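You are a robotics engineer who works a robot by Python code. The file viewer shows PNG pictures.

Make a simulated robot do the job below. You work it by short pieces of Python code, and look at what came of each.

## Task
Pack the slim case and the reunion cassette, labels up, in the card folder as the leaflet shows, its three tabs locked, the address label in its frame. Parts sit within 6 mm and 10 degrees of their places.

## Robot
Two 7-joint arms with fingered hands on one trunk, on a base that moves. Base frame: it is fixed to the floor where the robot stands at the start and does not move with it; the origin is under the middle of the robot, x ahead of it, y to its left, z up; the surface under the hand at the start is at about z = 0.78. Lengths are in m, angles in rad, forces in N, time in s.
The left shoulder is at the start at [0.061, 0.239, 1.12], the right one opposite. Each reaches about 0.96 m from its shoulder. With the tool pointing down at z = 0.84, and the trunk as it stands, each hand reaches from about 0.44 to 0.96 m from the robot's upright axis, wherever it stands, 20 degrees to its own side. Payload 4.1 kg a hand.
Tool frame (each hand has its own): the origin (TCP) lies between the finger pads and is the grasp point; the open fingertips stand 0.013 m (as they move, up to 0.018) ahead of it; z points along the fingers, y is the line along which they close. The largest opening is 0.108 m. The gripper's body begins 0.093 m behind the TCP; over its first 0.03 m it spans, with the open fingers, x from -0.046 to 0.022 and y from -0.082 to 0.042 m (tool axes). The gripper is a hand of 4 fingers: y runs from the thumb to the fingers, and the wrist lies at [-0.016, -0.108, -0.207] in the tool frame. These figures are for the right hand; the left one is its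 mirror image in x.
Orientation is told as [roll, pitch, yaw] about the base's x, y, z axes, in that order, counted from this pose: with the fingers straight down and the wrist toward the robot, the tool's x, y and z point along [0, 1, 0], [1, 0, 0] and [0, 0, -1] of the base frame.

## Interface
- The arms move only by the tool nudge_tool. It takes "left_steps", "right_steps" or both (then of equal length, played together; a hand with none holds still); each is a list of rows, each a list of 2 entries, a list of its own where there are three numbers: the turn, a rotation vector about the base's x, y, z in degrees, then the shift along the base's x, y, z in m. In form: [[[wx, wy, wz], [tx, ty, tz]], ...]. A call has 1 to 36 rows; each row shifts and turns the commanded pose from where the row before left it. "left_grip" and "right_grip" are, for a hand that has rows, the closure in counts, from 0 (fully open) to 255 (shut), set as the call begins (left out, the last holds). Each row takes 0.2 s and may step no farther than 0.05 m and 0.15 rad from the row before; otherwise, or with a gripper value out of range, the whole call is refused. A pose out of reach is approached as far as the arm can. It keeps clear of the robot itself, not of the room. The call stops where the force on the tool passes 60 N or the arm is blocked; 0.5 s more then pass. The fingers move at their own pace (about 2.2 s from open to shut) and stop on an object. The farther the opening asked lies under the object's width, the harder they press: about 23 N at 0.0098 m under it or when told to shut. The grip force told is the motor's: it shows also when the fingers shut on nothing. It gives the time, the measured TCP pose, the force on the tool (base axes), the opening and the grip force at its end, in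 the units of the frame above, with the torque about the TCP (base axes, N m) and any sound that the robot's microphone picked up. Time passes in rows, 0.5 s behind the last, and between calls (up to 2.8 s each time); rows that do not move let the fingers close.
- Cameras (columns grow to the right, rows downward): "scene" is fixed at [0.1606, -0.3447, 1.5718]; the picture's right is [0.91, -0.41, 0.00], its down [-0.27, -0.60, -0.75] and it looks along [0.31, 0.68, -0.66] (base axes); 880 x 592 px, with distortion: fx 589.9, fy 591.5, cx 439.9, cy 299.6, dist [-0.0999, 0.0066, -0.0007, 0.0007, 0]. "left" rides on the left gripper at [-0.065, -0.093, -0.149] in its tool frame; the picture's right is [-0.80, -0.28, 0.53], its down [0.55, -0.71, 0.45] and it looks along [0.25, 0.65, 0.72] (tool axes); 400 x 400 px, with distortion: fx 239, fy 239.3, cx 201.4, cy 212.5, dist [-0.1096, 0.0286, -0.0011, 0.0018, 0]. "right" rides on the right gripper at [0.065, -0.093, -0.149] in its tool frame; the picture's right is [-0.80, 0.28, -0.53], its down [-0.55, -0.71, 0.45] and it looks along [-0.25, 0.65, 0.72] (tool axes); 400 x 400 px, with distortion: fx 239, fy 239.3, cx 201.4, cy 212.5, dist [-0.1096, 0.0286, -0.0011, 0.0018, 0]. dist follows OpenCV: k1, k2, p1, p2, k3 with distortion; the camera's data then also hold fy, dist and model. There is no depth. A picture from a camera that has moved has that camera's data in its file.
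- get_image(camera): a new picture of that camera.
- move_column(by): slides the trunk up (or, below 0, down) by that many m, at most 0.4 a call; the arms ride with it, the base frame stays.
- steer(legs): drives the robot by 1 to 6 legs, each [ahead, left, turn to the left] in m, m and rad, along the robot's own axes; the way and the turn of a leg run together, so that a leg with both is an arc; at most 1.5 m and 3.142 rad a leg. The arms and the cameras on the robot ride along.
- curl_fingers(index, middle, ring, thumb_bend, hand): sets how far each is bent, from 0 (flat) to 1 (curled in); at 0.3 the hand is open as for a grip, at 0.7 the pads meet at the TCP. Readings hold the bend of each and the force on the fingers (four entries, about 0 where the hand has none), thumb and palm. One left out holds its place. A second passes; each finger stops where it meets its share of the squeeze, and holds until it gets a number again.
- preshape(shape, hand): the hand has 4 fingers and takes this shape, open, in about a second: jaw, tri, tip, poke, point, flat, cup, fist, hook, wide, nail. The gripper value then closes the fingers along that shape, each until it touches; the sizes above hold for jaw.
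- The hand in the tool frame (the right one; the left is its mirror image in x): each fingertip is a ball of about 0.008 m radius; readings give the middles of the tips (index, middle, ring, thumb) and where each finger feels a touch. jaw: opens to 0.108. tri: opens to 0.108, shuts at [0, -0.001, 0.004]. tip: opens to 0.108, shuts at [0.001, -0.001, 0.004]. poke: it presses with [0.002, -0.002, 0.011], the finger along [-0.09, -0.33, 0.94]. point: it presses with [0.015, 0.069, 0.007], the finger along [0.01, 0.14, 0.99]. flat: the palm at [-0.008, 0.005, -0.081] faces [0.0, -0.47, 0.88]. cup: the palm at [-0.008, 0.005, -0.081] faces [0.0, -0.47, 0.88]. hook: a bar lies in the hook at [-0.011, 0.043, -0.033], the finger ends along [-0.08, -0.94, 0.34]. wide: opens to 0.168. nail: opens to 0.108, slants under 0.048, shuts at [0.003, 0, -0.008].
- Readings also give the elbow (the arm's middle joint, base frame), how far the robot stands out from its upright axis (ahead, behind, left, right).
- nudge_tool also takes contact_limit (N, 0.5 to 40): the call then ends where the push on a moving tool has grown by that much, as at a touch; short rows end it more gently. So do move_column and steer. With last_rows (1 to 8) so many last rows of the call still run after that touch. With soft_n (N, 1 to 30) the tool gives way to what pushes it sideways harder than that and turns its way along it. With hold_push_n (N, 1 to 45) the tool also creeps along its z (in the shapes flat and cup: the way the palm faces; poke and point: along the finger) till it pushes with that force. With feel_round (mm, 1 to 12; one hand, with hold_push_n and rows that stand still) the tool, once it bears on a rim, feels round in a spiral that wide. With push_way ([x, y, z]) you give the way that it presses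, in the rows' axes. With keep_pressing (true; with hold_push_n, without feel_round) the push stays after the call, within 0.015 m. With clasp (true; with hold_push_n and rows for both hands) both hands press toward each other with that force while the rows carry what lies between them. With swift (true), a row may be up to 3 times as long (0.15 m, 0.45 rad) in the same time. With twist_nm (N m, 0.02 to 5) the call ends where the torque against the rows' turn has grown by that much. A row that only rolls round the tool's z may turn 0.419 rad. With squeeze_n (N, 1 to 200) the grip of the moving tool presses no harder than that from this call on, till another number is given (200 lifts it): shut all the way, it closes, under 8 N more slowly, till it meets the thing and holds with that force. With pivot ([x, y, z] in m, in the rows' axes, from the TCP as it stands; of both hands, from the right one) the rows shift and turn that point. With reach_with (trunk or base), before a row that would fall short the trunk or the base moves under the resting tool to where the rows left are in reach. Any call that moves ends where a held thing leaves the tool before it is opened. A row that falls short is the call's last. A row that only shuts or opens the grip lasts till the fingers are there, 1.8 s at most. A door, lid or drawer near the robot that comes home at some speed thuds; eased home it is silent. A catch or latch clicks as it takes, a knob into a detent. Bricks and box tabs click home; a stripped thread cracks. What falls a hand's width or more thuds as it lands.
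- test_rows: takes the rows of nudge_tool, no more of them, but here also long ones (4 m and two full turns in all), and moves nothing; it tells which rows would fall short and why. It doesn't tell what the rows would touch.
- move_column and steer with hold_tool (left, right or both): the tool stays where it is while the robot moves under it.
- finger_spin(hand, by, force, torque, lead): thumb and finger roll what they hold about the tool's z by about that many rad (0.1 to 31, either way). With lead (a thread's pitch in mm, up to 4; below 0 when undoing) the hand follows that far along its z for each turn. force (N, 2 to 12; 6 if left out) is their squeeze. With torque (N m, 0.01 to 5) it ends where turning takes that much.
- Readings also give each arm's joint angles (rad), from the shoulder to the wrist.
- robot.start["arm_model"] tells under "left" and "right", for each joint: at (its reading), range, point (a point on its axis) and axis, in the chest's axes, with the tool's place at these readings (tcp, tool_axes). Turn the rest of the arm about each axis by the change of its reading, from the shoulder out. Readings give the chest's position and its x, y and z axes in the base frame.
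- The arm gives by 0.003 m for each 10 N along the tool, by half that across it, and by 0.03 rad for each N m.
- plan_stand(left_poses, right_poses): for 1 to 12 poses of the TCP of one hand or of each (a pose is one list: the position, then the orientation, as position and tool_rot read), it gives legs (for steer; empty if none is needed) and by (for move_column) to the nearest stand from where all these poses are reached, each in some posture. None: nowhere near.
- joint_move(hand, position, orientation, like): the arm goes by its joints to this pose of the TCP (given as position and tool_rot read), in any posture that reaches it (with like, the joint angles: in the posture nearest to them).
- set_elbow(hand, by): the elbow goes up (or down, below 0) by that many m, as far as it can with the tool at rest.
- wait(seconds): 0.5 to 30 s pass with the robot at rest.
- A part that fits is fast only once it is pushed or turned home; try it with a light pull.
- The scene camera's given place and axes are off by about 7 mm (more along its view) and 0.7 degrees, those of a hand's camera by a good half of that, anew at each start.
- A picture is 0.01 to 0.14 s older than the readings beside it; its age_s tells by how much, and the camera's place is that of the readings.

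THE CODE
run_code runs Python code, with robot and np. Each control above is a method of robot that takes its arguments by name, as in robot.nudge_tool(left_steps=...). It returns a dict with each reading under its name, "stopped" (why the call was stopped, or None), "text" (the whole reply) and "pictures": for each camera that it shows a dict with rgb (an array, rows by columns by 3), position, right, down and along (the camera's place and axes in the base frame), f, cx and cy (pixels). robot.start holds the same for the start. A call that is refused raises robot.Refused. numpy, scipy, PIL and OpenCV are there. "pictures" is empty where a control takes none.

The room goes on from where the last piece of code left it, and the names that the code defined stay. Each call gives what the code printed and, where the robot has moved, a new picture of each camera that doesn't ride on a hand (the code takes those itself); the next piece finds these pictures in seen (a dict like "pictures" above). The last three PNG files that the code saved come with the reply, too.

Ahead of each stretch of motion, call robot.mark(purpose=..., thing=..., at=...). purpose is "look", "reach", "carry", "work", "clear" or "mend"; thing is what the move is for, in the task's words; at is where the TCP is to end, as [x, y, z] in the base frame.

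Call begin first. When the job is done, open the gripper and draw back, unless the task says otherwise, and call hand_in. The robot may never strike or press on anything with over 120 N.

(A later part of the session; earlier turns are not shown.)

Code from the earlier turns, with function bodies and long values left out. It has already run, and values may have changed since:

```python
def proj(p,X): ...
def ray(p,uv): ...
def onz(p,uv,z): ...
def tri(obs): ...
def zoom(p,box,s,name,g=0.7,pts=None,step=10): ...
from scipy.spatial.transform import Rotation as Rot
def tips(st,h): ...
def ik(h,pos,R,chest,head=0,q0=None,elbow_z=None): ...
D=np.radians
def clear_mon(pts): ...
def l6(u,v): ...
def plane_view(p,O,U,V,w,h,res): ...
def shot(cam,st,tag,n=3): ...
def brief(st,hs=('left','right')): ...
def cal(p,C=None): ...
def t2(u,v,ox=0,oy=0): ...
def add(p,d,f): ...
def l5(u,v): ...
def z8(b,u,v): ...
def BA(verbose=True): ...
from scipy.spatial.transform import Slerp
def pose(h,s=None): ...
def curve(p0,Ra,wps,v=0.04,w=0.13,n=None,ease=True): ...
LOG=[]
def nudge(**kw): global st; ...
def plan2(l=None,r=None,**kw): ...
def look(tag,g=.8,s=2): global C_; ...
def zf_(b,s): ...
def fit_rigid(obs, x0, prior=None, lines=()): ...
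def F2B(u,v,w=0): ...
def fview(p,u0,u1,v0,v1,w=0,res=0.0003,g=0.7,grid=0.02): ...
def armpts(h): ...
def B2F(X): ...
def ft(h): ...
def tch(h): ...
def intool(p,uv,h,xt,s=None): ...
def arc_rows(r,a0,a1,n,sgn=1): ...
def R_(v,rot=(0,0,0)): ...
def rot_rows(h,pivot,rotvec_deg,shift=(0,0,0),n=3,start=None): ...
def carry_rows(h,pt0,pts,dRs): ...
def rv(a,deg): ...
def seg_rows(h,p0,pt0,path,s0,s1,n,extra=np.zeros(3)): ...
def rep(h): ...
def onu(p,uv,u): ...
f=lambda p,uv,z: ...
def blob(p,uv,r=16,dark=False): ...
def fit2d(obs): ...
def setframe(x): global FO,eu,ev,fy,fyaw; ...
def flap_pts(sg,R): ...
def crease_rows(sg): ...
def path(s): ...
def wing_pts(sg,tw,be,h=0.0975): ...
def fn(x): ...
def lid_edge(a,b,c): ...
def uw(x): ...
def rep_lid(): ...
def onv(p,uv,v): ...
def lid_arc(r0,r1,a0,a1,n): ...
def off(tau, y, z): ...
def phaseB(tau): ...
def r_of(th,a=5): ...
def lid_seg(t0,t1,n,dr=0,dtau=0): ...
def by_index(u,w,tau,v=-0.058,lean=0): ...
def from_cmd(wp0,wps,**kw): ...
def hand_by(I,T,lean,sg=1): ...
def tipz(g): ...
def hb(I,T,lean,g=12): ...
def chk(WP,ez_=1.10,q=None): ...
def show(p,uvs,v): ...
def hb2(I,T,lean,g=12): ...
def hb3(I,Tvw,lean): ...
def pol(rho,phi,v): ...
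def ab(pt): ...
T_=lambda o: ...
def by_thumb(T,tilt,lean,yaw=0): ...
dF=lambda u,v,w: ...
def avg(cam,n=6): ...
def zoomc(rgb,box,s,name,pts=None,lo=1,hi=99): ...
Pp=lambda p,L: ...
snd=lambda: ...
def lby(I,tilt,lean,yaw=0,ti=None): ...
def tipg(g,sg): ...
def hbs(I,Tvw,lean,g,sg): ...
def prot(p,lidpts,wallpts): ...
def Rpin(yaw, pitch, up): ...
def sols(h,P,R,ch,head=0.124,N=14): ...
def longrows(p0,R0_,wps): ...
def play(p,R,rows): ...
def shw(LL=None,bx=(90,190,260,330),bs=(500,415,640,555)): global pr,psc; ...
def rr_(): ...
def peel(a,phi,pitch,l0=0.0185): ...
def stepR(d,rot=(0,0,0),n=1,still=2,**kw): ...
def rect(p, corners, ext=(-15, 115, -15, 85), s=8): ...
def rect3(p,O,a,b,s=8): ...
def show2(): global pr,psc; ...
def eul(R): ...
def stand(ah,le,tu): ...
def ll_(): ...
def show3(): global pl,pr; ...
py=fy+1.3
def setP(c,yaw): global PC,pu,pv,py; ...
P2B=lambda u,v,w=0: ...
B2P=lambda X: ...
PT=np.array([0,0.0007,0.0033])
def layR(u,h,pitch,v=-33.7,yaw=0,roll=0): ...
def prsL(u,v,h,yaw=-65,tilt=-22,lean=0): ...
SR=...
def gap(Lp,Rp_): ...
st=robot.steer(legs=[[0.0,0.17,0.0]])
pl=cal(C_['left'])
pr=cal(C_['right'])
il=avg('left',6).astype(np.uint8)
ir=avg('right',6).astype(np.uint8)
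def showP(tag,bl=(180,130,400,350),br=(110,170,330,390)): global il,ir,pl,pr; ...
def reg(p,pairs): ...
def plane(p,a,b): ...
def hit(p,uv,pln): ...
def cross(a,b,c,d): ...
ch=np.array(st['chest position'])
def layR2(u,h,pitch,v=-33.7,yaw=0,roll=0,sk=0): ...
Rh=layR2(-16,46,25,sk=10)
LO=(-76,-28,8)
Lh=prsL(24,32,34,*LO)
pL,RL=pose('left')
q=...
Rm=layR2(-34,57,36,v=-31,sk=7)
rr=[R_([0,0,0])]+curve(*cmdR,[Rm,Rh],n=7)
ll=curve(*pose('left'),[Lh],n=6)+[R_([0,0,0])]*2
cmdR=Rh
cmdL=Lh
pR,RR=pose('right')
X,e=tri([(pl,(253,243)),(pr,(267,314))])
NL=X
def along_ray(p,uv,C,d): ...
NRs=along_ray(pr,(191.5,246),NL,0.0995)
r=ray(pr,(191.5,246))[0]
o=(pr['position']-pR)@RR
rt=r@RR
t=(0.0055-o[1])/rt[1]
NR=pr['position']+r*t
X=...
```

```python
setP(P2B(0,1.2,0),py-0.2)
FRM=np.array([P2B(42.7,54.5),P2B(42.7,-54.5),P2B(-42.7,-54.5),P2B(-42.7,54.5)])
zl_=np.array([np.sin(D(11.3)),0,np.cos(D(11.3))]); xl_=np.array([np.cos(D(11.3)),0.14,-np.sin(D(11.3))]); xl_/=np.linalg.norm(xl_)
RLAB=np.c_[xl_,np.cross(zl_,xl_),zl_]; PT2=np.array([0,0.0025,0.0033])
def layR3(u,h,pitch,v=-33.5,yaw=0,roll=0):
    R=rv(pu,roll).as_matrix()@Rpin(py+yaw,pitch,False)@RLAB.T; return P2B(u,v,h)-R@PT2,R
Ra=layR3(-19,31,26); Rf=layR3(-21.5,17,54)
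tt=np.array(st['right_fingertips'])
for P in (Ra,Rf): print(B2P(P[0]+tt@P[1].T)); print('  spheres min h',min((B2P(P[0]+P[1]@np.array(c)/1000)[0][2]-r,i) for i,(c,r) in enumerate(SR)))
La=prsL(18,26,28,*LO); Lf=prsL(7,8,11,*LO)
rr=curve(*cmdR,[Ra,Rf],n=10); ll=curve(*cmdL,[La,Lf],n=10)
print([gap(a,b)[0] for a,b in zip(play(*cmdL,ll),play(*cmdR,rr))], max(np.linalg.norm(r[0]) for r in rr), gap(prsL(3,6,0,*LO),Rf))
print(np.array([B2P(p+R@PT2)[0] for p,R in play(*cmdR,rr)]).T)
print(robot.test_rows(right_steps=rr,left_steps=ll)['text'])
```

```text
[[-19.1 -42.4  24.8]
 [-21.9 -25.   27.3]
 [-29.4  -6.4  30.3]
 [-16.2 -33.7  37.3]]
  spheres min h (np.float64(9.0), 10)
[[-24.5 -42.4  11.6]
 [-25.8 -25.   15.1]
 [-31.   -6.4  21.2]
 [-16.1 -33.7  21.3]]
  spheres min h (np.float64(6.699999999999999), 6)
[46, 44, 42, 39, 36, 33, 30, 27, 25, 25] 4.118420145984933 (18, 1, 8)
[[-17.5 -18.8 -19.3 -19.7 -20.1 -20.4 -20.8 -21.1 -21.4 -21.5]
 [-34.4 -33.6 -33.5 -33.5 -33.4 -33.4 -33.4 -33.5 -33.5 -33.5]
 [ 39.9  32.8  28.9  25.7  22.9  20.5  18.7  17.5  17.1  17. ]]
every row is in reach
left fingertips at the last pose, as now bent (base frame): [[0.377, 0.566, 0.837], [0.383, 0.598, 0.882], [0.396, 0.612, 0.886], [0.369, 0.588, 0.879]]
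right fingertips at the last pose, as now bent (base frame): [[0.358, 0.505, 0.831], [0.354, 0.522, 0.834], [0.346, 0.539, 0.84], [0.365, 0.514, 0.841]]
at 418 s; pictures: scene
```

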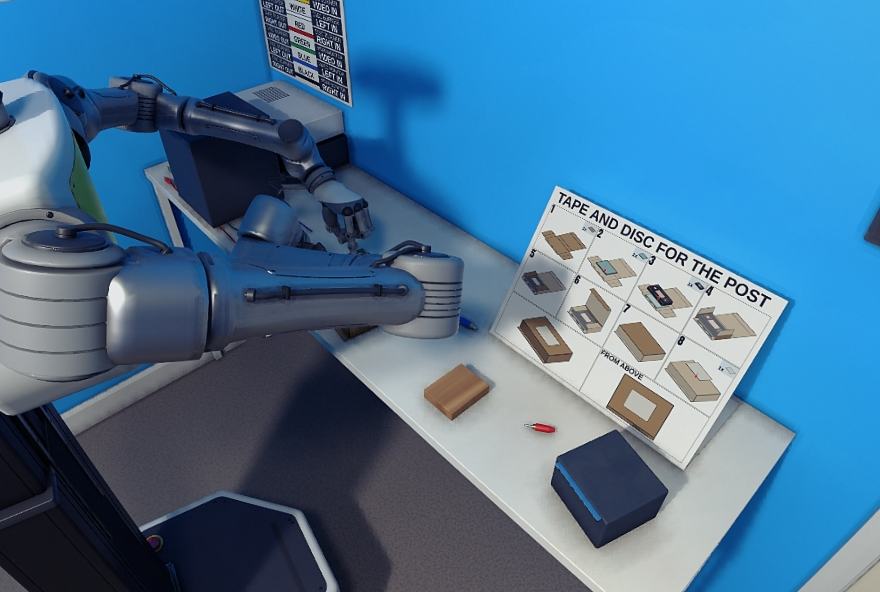

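```python
Rf=layR3(-21,18,54)
rr=curve(*cmdR,[Ra,Rf],n=9); ll=curve(*cmdL,[La,Lf],n=9)
robot.mark(purpose="mend",thing="address label",at=Rf[0].tolist())
nudge(right_steps=rr,left_steps=ll); cmdR=Rf; cmdL=Lf
rr_(); ll_(); pR,RR=pose('right'); print(B2P(pR+RR@PT2),B2P(tips(st,'right')),B2P(tips(st,'left')[0]),st['left_joint angles'],clear_mon(armpts('left')))
showP('z5',bl=(170,150,370,340),br=(110,190,320,390))
```

```text
421.1 None [0.3613, 0.515, 0.8418] ff [5.2, 4.5, 0.0, 0.1, 9.8, 0.1] F None [0.2, -0.1, 0.1] tips [[0.0092, 0.0088, 0.0046], [-0.0101, 0.0062, 0.0021], [-0.0288, 0.0039, -0.0001], [0.0011, -0.0043, 0.0028]] touch [[0.0098, 0.0043, 0.0028], [-0.0093, -0.0004, 0.0031], None, [0.0015, 0.0023, 0.0033]] []
L [0.3795, 0.5685, 0.8412] tip [0.3772 0.5656 0.8386] F None [-0.5, -0.3, -0.3] [0.0, 0.0, 0.0, 0.0, 0.0, 0.0] None
[[-19.7 -34.2  18.2]] [[-21.9 -43.8  12.7]
 [-25.7 -25.2  17.7]
 [-29.4  -7.1  22.3]
 [-14.3 -34.4  22.5]] [[ 4.9 12.5 19.1]] [0.497, 1.134, -0.881, 1.923, 2.103, -0.555, -1.028] 0.11101057451335947
at 421 s; pictures: scene, hands.png, zl.png, zr.png
```

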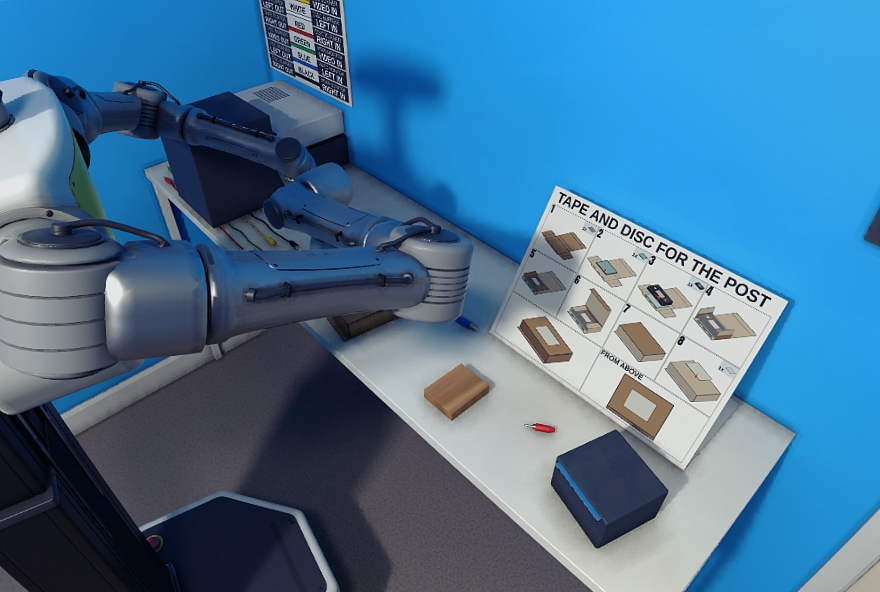

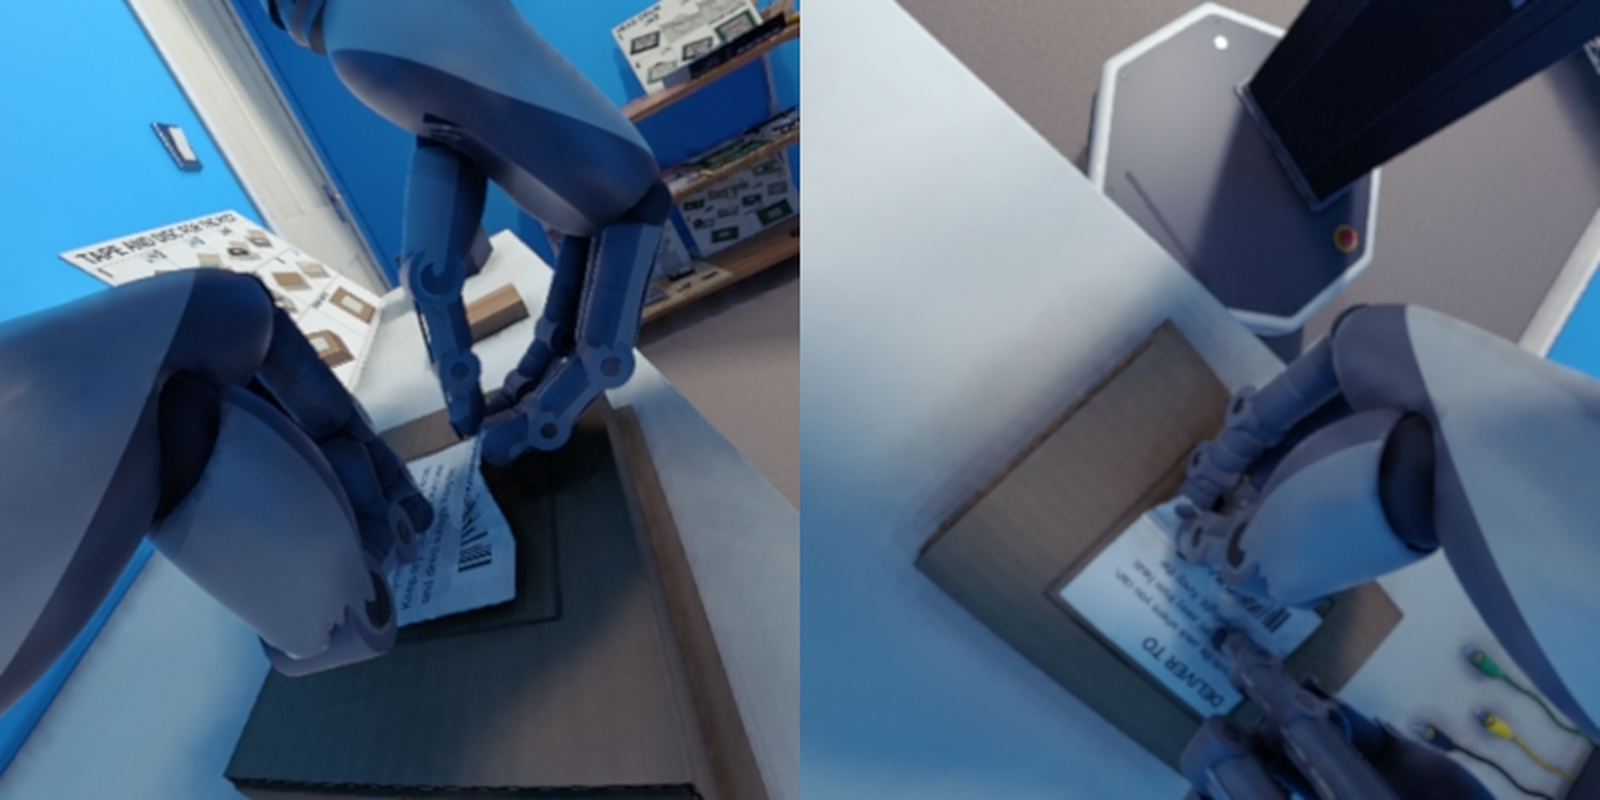

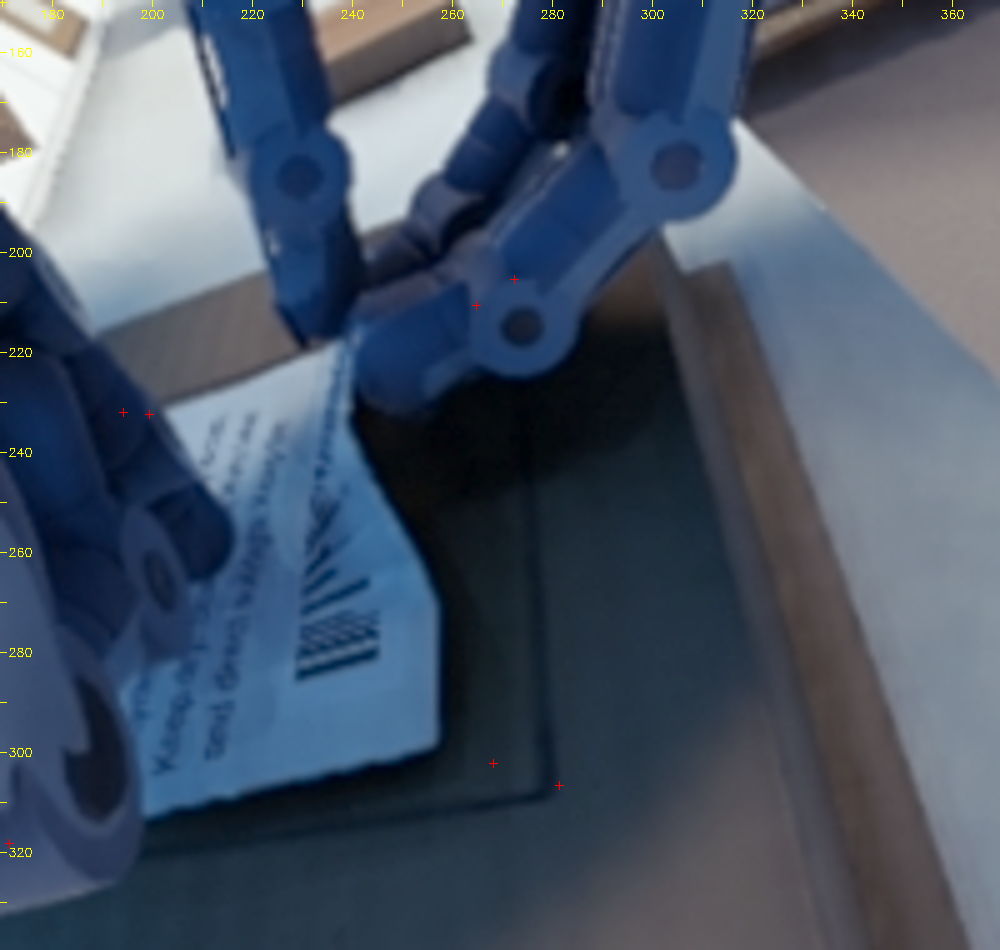

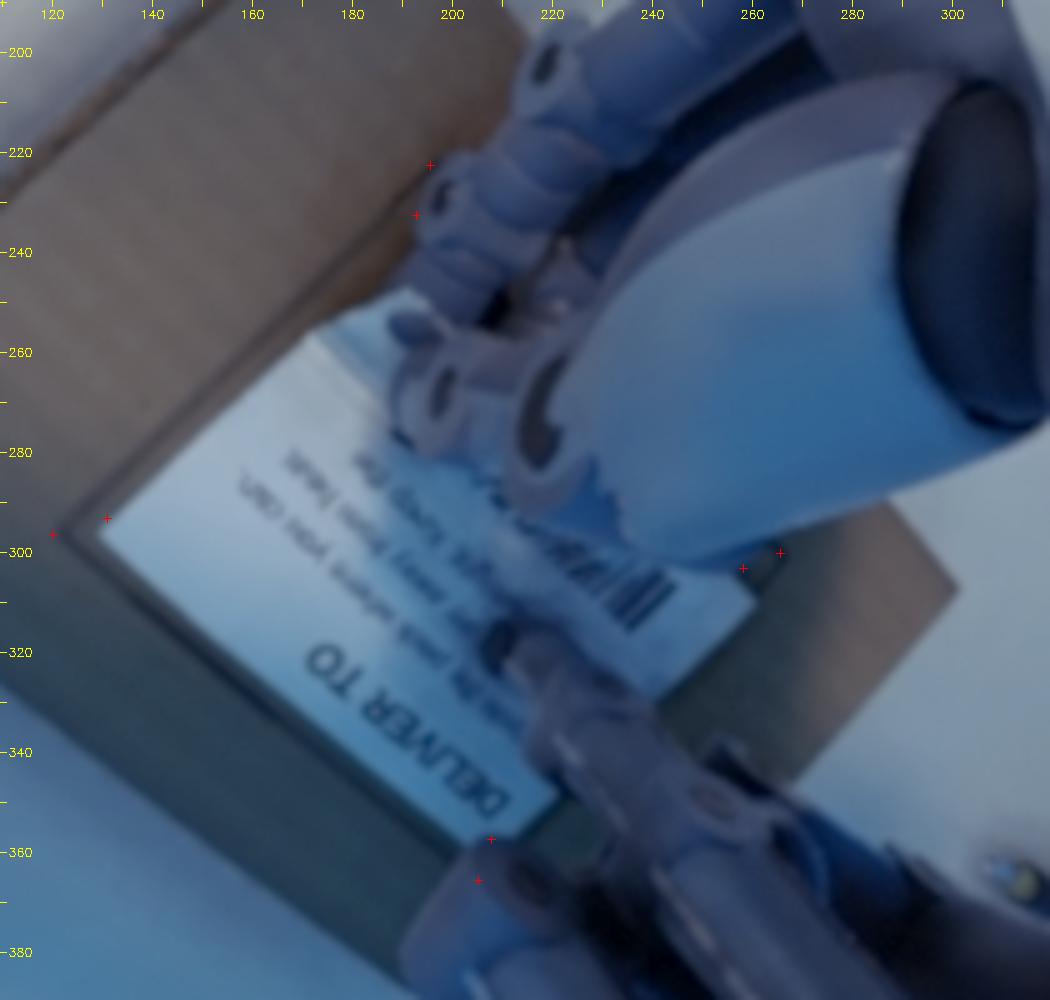

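```python
print('R: frameFR',B2P(onz(pr,[(121,296.8),(199,361),(176,246)],.8195)))
print('R: label',B2P(onz(pr,[(129,296.7),(202,358),(213,356),(221,348),(171,255)],.8200)))
print('L: frame',B2P(onz(pl,[(199,321.3),(279.5,308)],.8195)))
print('L: label',B2P(onz(pl,[(199,313.5),(230,305),(257,299.3),(203,231.5)],.8205)))
print(B2P(tri([(pl,(257,299.3)),(pr,(261,309.5))])[0]))
```

```text
R: frameFR [[ 42.5 -53.7   0. ]
 [ 42.9  45.3   0. ]
 [-17.4 -51.9   0. ]]
R: label [[ 38.1 -49.2   0.5]
 [ 38.9  45.    0.5]
 [ 31.   52.9   0.5]
 [ 20.4  53.3   0.5]
 [ -9.3 -49.5   0.5]]
L: frame [[ 10.9  55.7   0. ]
 [-41.6  55.2   0. ]]
L: label [[ 11.5  50.4   1. ]
 [-10.7  47.8   1. ]
 [-28.6  47.2   1. ]
 [ 29.9 -48.    1. ]]
[[-31.7  52.    6.9]]
at 421 s; pictures: none, as the robot has not moved
```

```python
dR=P2B(-3,0.5,-0.3)-P2B(0,0,0)
tL=B2P(tips(st,'left')[0])[0]
d1=P2B(2,5,16)-P2B(*tL)
ll=[R_(d1/3)]*3+[R_([0,0,-0.0035]),R_([0,0,-0.0035]),R_([0,0,-0.003]),R_([0,0,-0.002]),R_([0,0,-0.001])]+[R_([0,0,0])]*2
rr=[R_(dR/2)]*2+[R_([0,0,0])]*8
tot=np.sum([r[1] for r in ll],axis=0)
robot.mark(purpose="work",thing="address label",at=(cmdL[0]+tot).tolist())
nudge(right_steps=rr,left_steps=ll); cmdR=(cmdR[0]+dR,cmdR[1]); cmdL=(cmdL[0]+tot,cmdL[1])
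rr_(); ll_(); pR,RR=pose('right'); pL,RL=pose('left'); print(B2P(pR+RR@PT2),B2P(tips(st,'left')[0]),st['left_fingertips'][0])
if st.get('left_touch'): print('touch',B2P(pL+RL@np.array(st['left_touch'][0])))
showP('z6',bl=(170,150,370,340),br=(110,190,320,390))
```

```text
423.6 None [0.3567, 0.514, 0.8403] ff [4.8, 4.2, 0.1, 0.1, 8.2, 0.1] F [1.64, 1.58, 0.0] [1.9, 2.8, 1.2] tips [[0.0085, 0.0082, 0.0041], [-0.0101, 0.0062, 0.0021], [-0.0288, 0.0039, -0.0001], [0.0021, -0.0049, 0.0017]] touch [[0.0104, 0.0028, 0.0024], [-0.0097, 0.0002, 0.0033], None, [0.0007, 0.0011, 0.0027]] []
L [0.3778, 0.5612, 0.8289] tip [0.377 0.558 0.826] F [-3.21, 0.89, 12.95] [-4.0, 0.6, 12.2] [12.1, 0.0, 0.0, 0.0, 0.0, 0.1] [[0.0023, 0.0032, 0.0099], None, None, None]
[[-24.4 -34.4  16.7]] [[3.4 5.1 6.5]] [-0.0016, 0.0009, 0.004]
touch [[7.7 1.4 1.7]]
at 424 s; pictures: scene, hands.png, zl.png, zr.png
```

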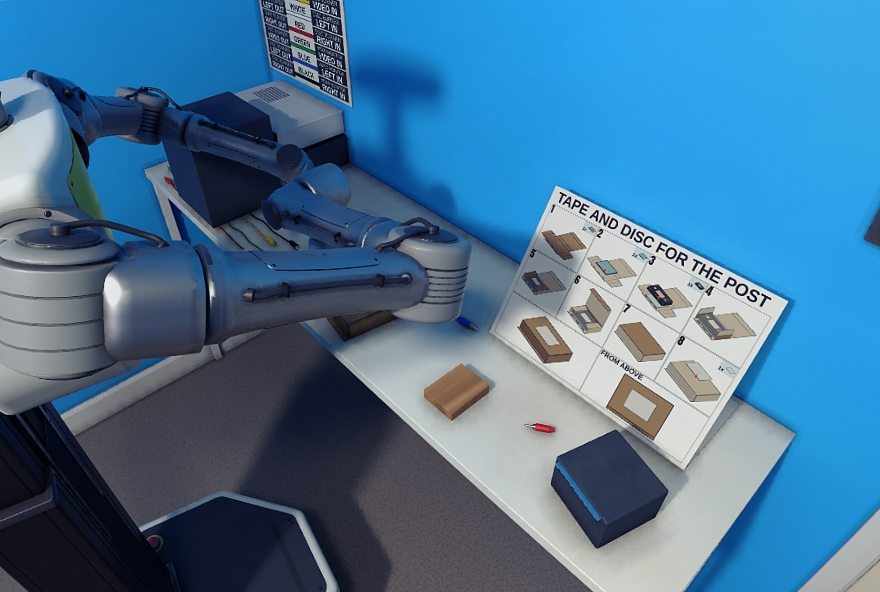

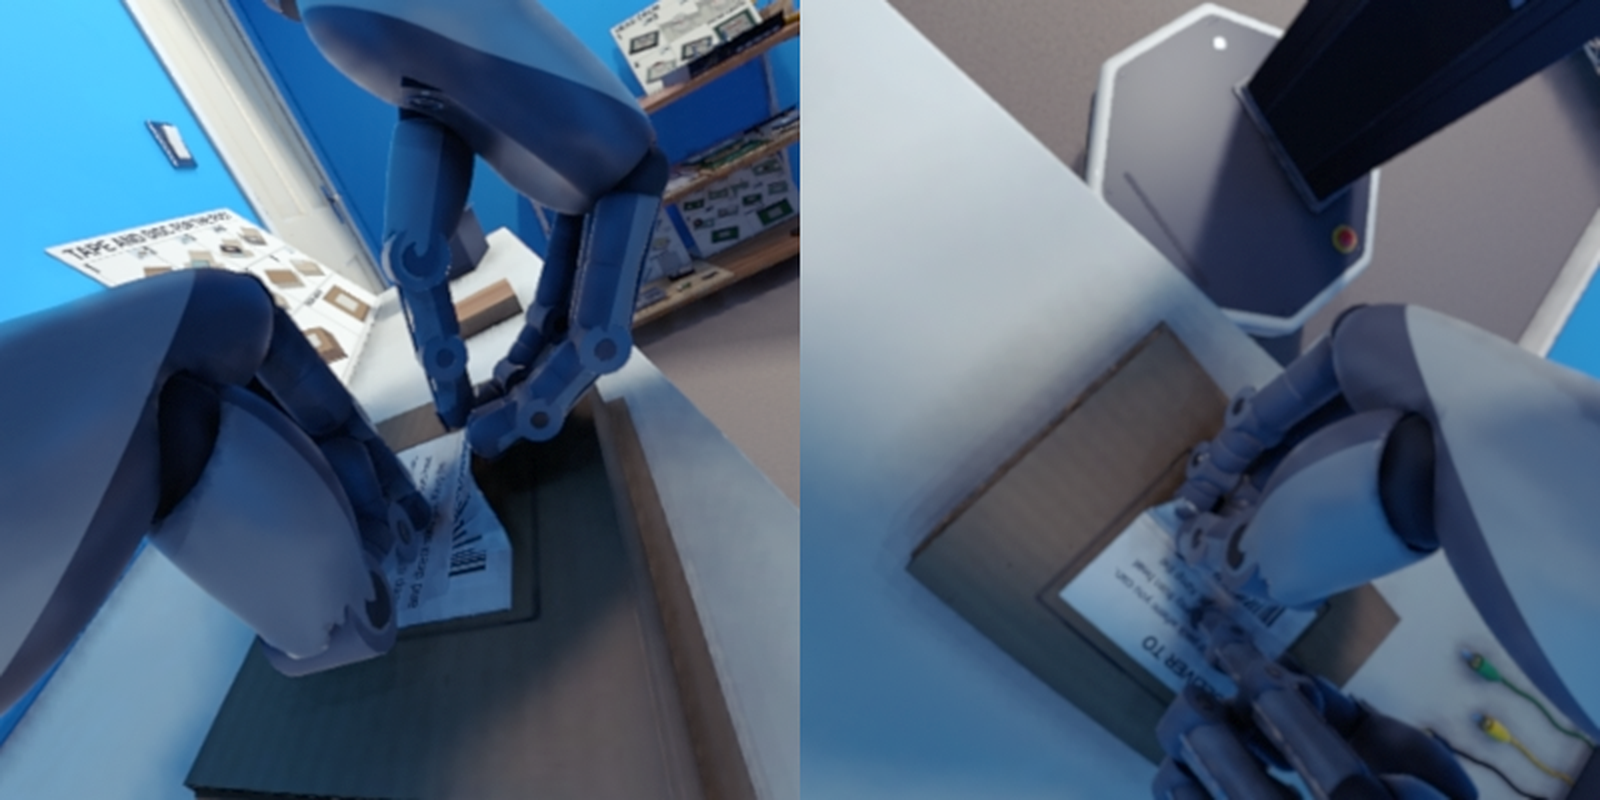

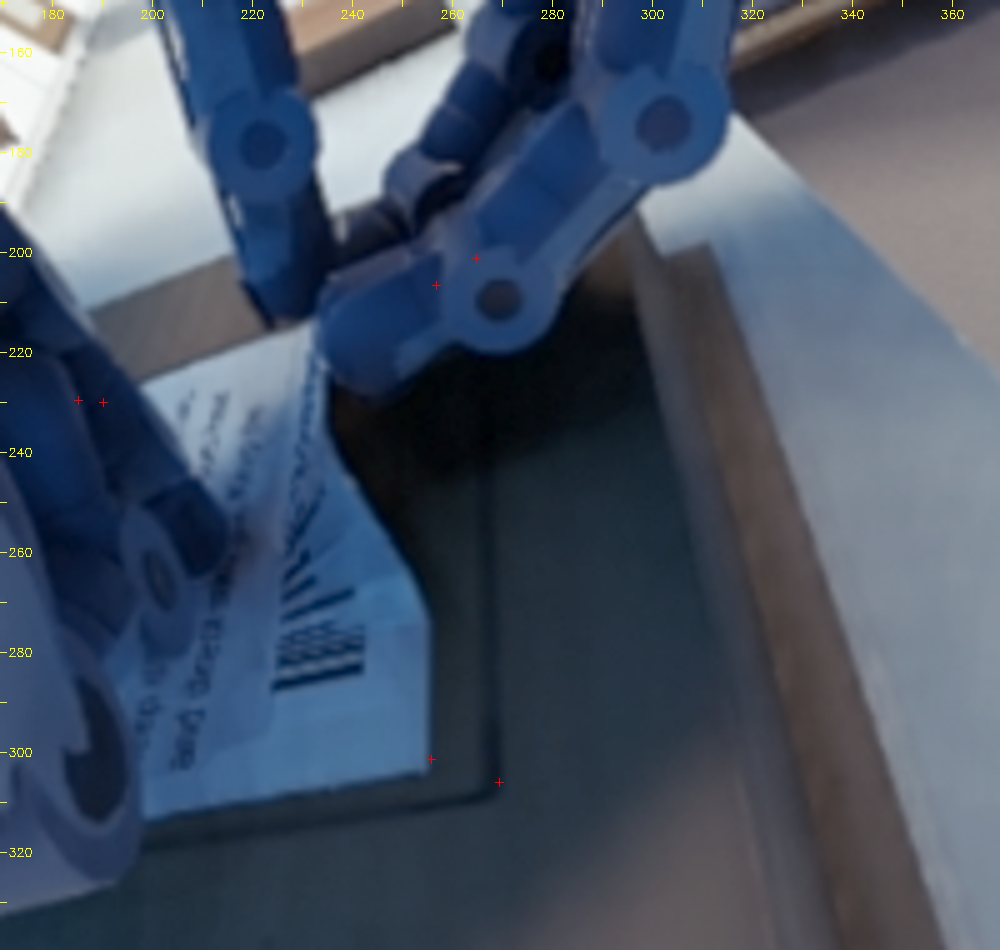

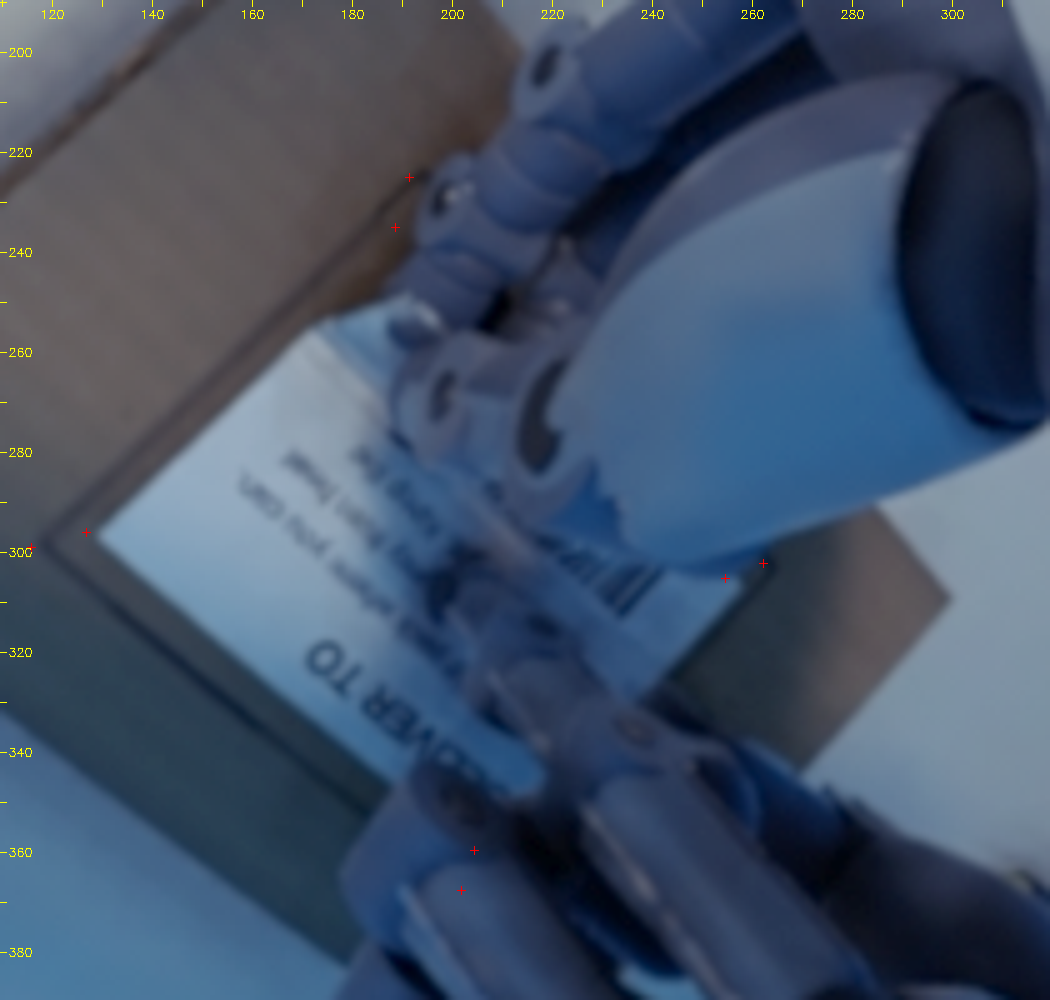

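```python
robot.mark(purpose="clear",thing="address label",at=cmdR[0].tolist())
st=robot.curl_fingers(thumb_bend=0.56,hand='right'); LOG.append(({'curl':0.56},{k:v for k,v in st.items() if k!='pictures'}))
rr_(); ll_(); print(st['right_bend'],B2P(tips(st,'right')),B2P(tips(st,'left')[0]))
showP('z7',bl=(170,150,370,340),br=(110,190,320,390))
```

```text
424.6 None [0.3575, 0.5142, 0.8422] ff [0.1, 0.4, 0.0, 0.0, 0.0, 0.0] F [0.98, 1.7, -0.68] [-0.3, 0.5, 0.1] tips [[0.0092, 0.0076, 0.0028], [-0.0106, 0.0061, 0.0048], [-0.0288, 0.0039, -0.0001], [-0.0023, -0.0272, 0.003]] touch [None, [-0.0101, -0.0004, 0.0039], None, None] []
L [0.378, 0.5608, 0.8285] tip [0.3772 0.5576 0.8256] F [-2.38, 0.77, 11.42] [-1.8, -0.5, 10.9] [10.7, 0.1, 0.1, 0.0, 0.0, 0.0] [[0.0037, 0.003, 0.0112], None, None, None]
[0.7, 0.7, 0.71, 0.57] [[-25.9 -44.1  15.3]
 [-28.1 -24.3  16. ]
 [-33.2  -7.2  22.6]
 [ -0.6 -27.9  36.3]] [[3.5 4.7 6.1]]
at 425 s; pictures: scene, hands.png, zl.png, zr.png
```

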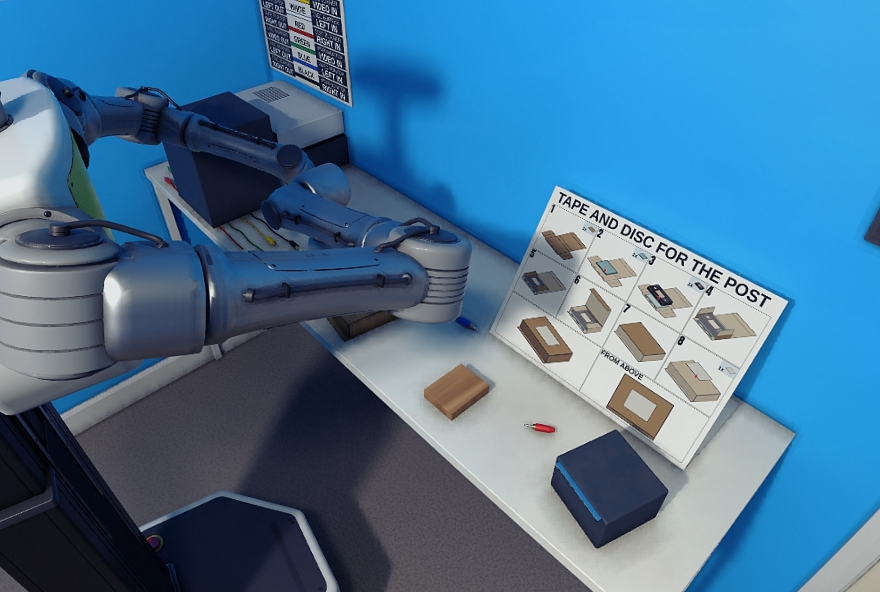

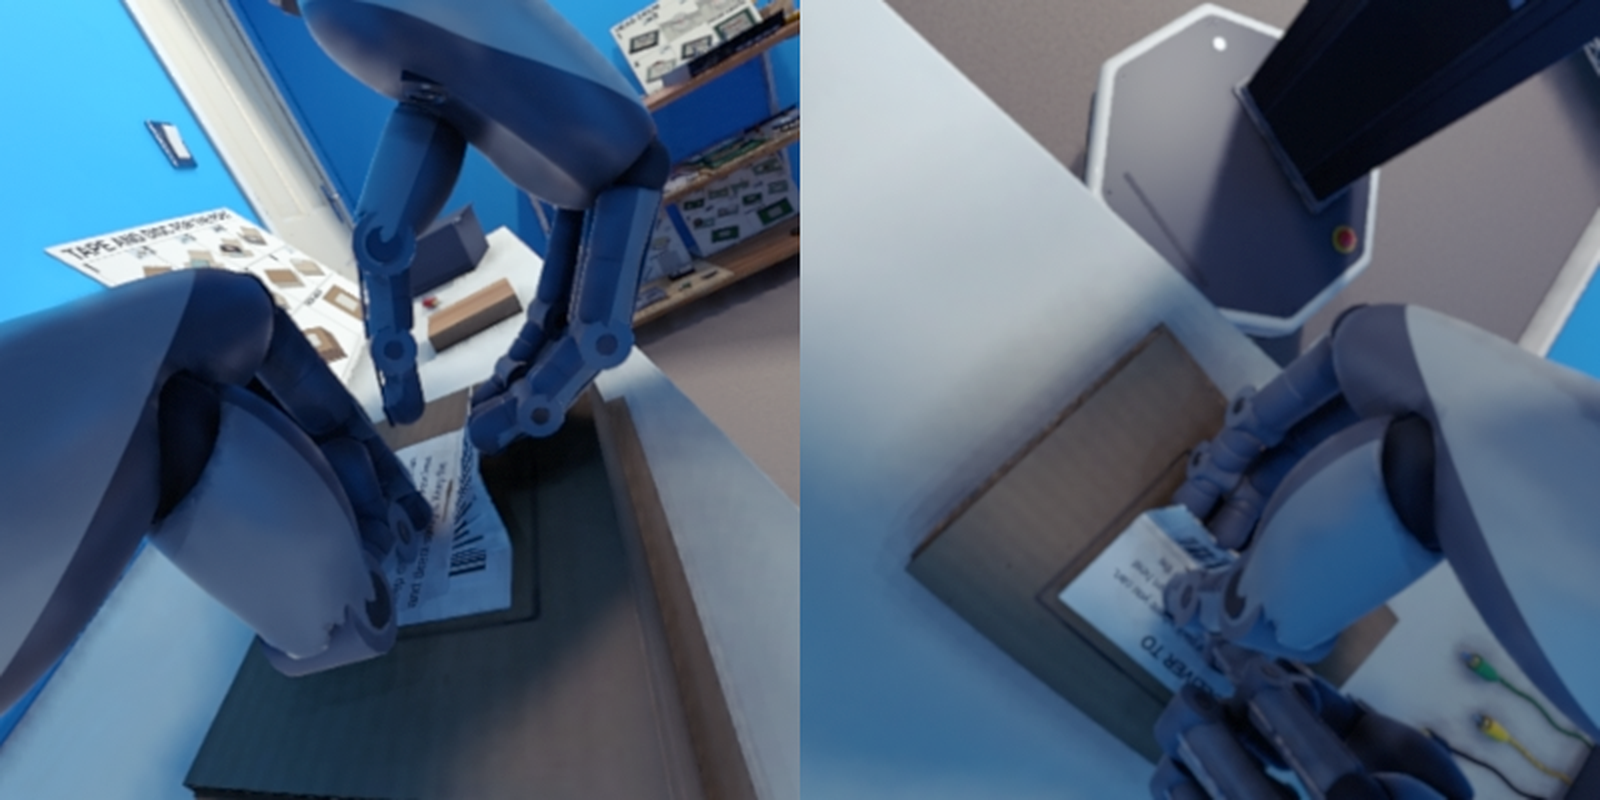

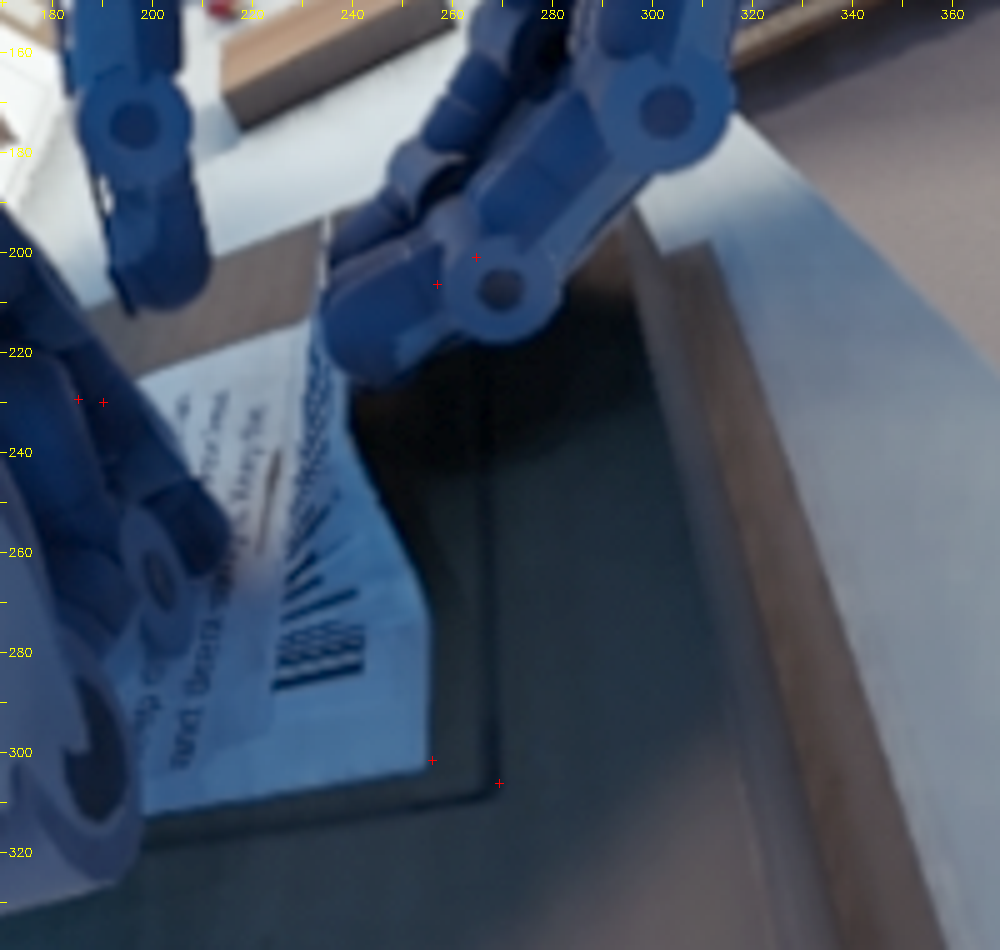

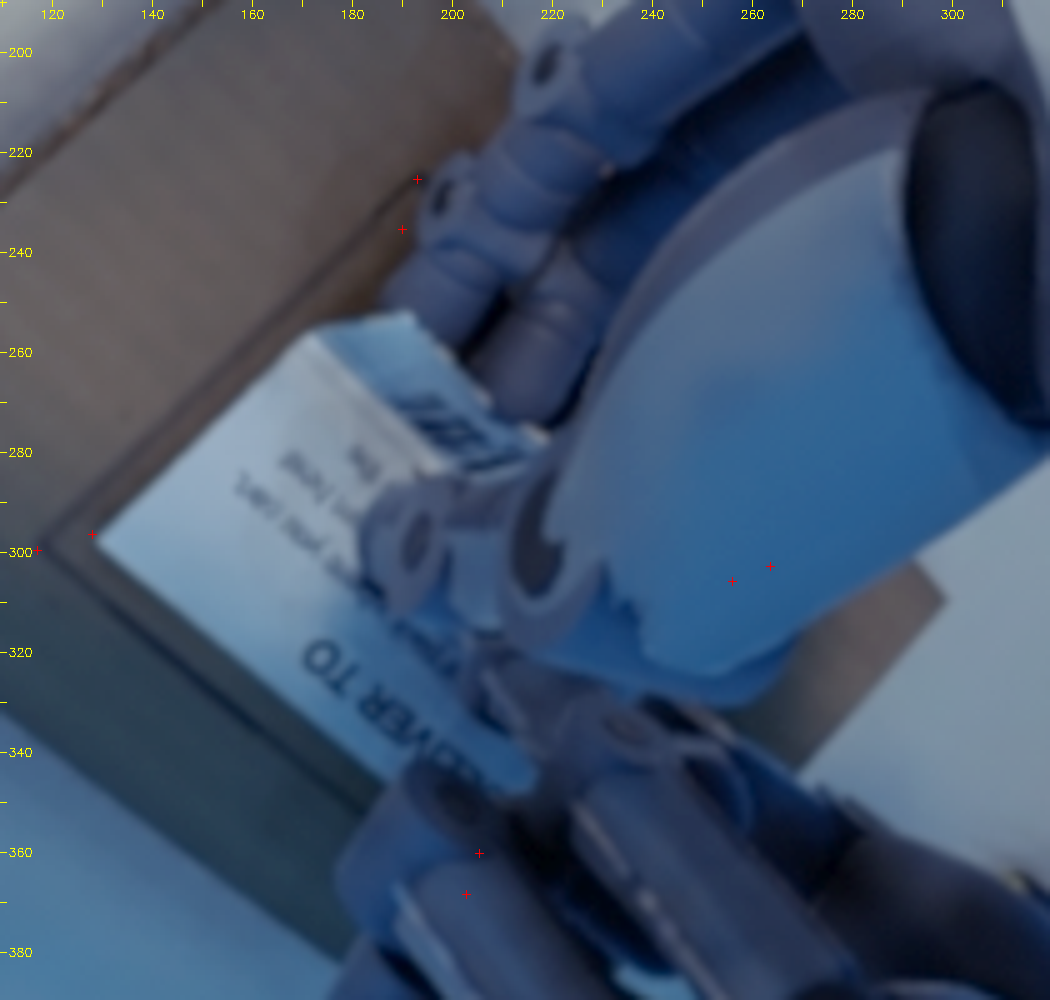

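```python
rows=[R_(-pu*d+np.array([0,0,z])) for d,z in [(0.003,0),(0.004,0.0005),(0.005,0.001),(0.005,0.002),(0.005,0.003),(0.005,0.003)]]
tot=np.sum([r[1] for r in rows],axis=0)
robot.mark(purpose="clear",thing="address label",at=(cmdR[0]+tot).tolist())
nudge(right_steps=rows,contact_limit=3.5)
rr_(); ll_(); print(st['right_bend'],B2P(tips(st,'right')),B2P(tips(st,'left')[0]))
showP('z8',bl=(170,150,370,340),br=(70,190,320,390))
```

```text
426.4 None [0.3297, 0.5082, 0.8518] ff [0.1, 0.0, 0.0, 0.0, 0.1, 0.0] F None [-0.1, 0.1, 0.4] tips [[0.0092, 0.0076, 0.0028], [-0.0101, 0.006, 0.0029], [-0.0288, 0.0039, -0.0001], [-0.0017, -0.0283, 0.0026]] touch None []
L [0.378, 0.5615, 0.8288] tip [0.3771 0.5588 0.8274] F None [-2.4, 0.2, 10.8] [10.6, 0.0, 0.1, 0.0, 0.1, 0.0] [[0.0024, 0.0026, 0.0116], None, None, None]
[0.7, 0.71, 0.71, 0.56] [[-54.3 -45.2  24.9]
 [-57.3 -26.2  27.2]
 [-61.6  -8.3  32.2]
 [-28.2 -29.5  46.9]] [[3.7 5.9 7.9]]
at 426 s; pictures: scene, hands.png, zl.png, zr.png
```

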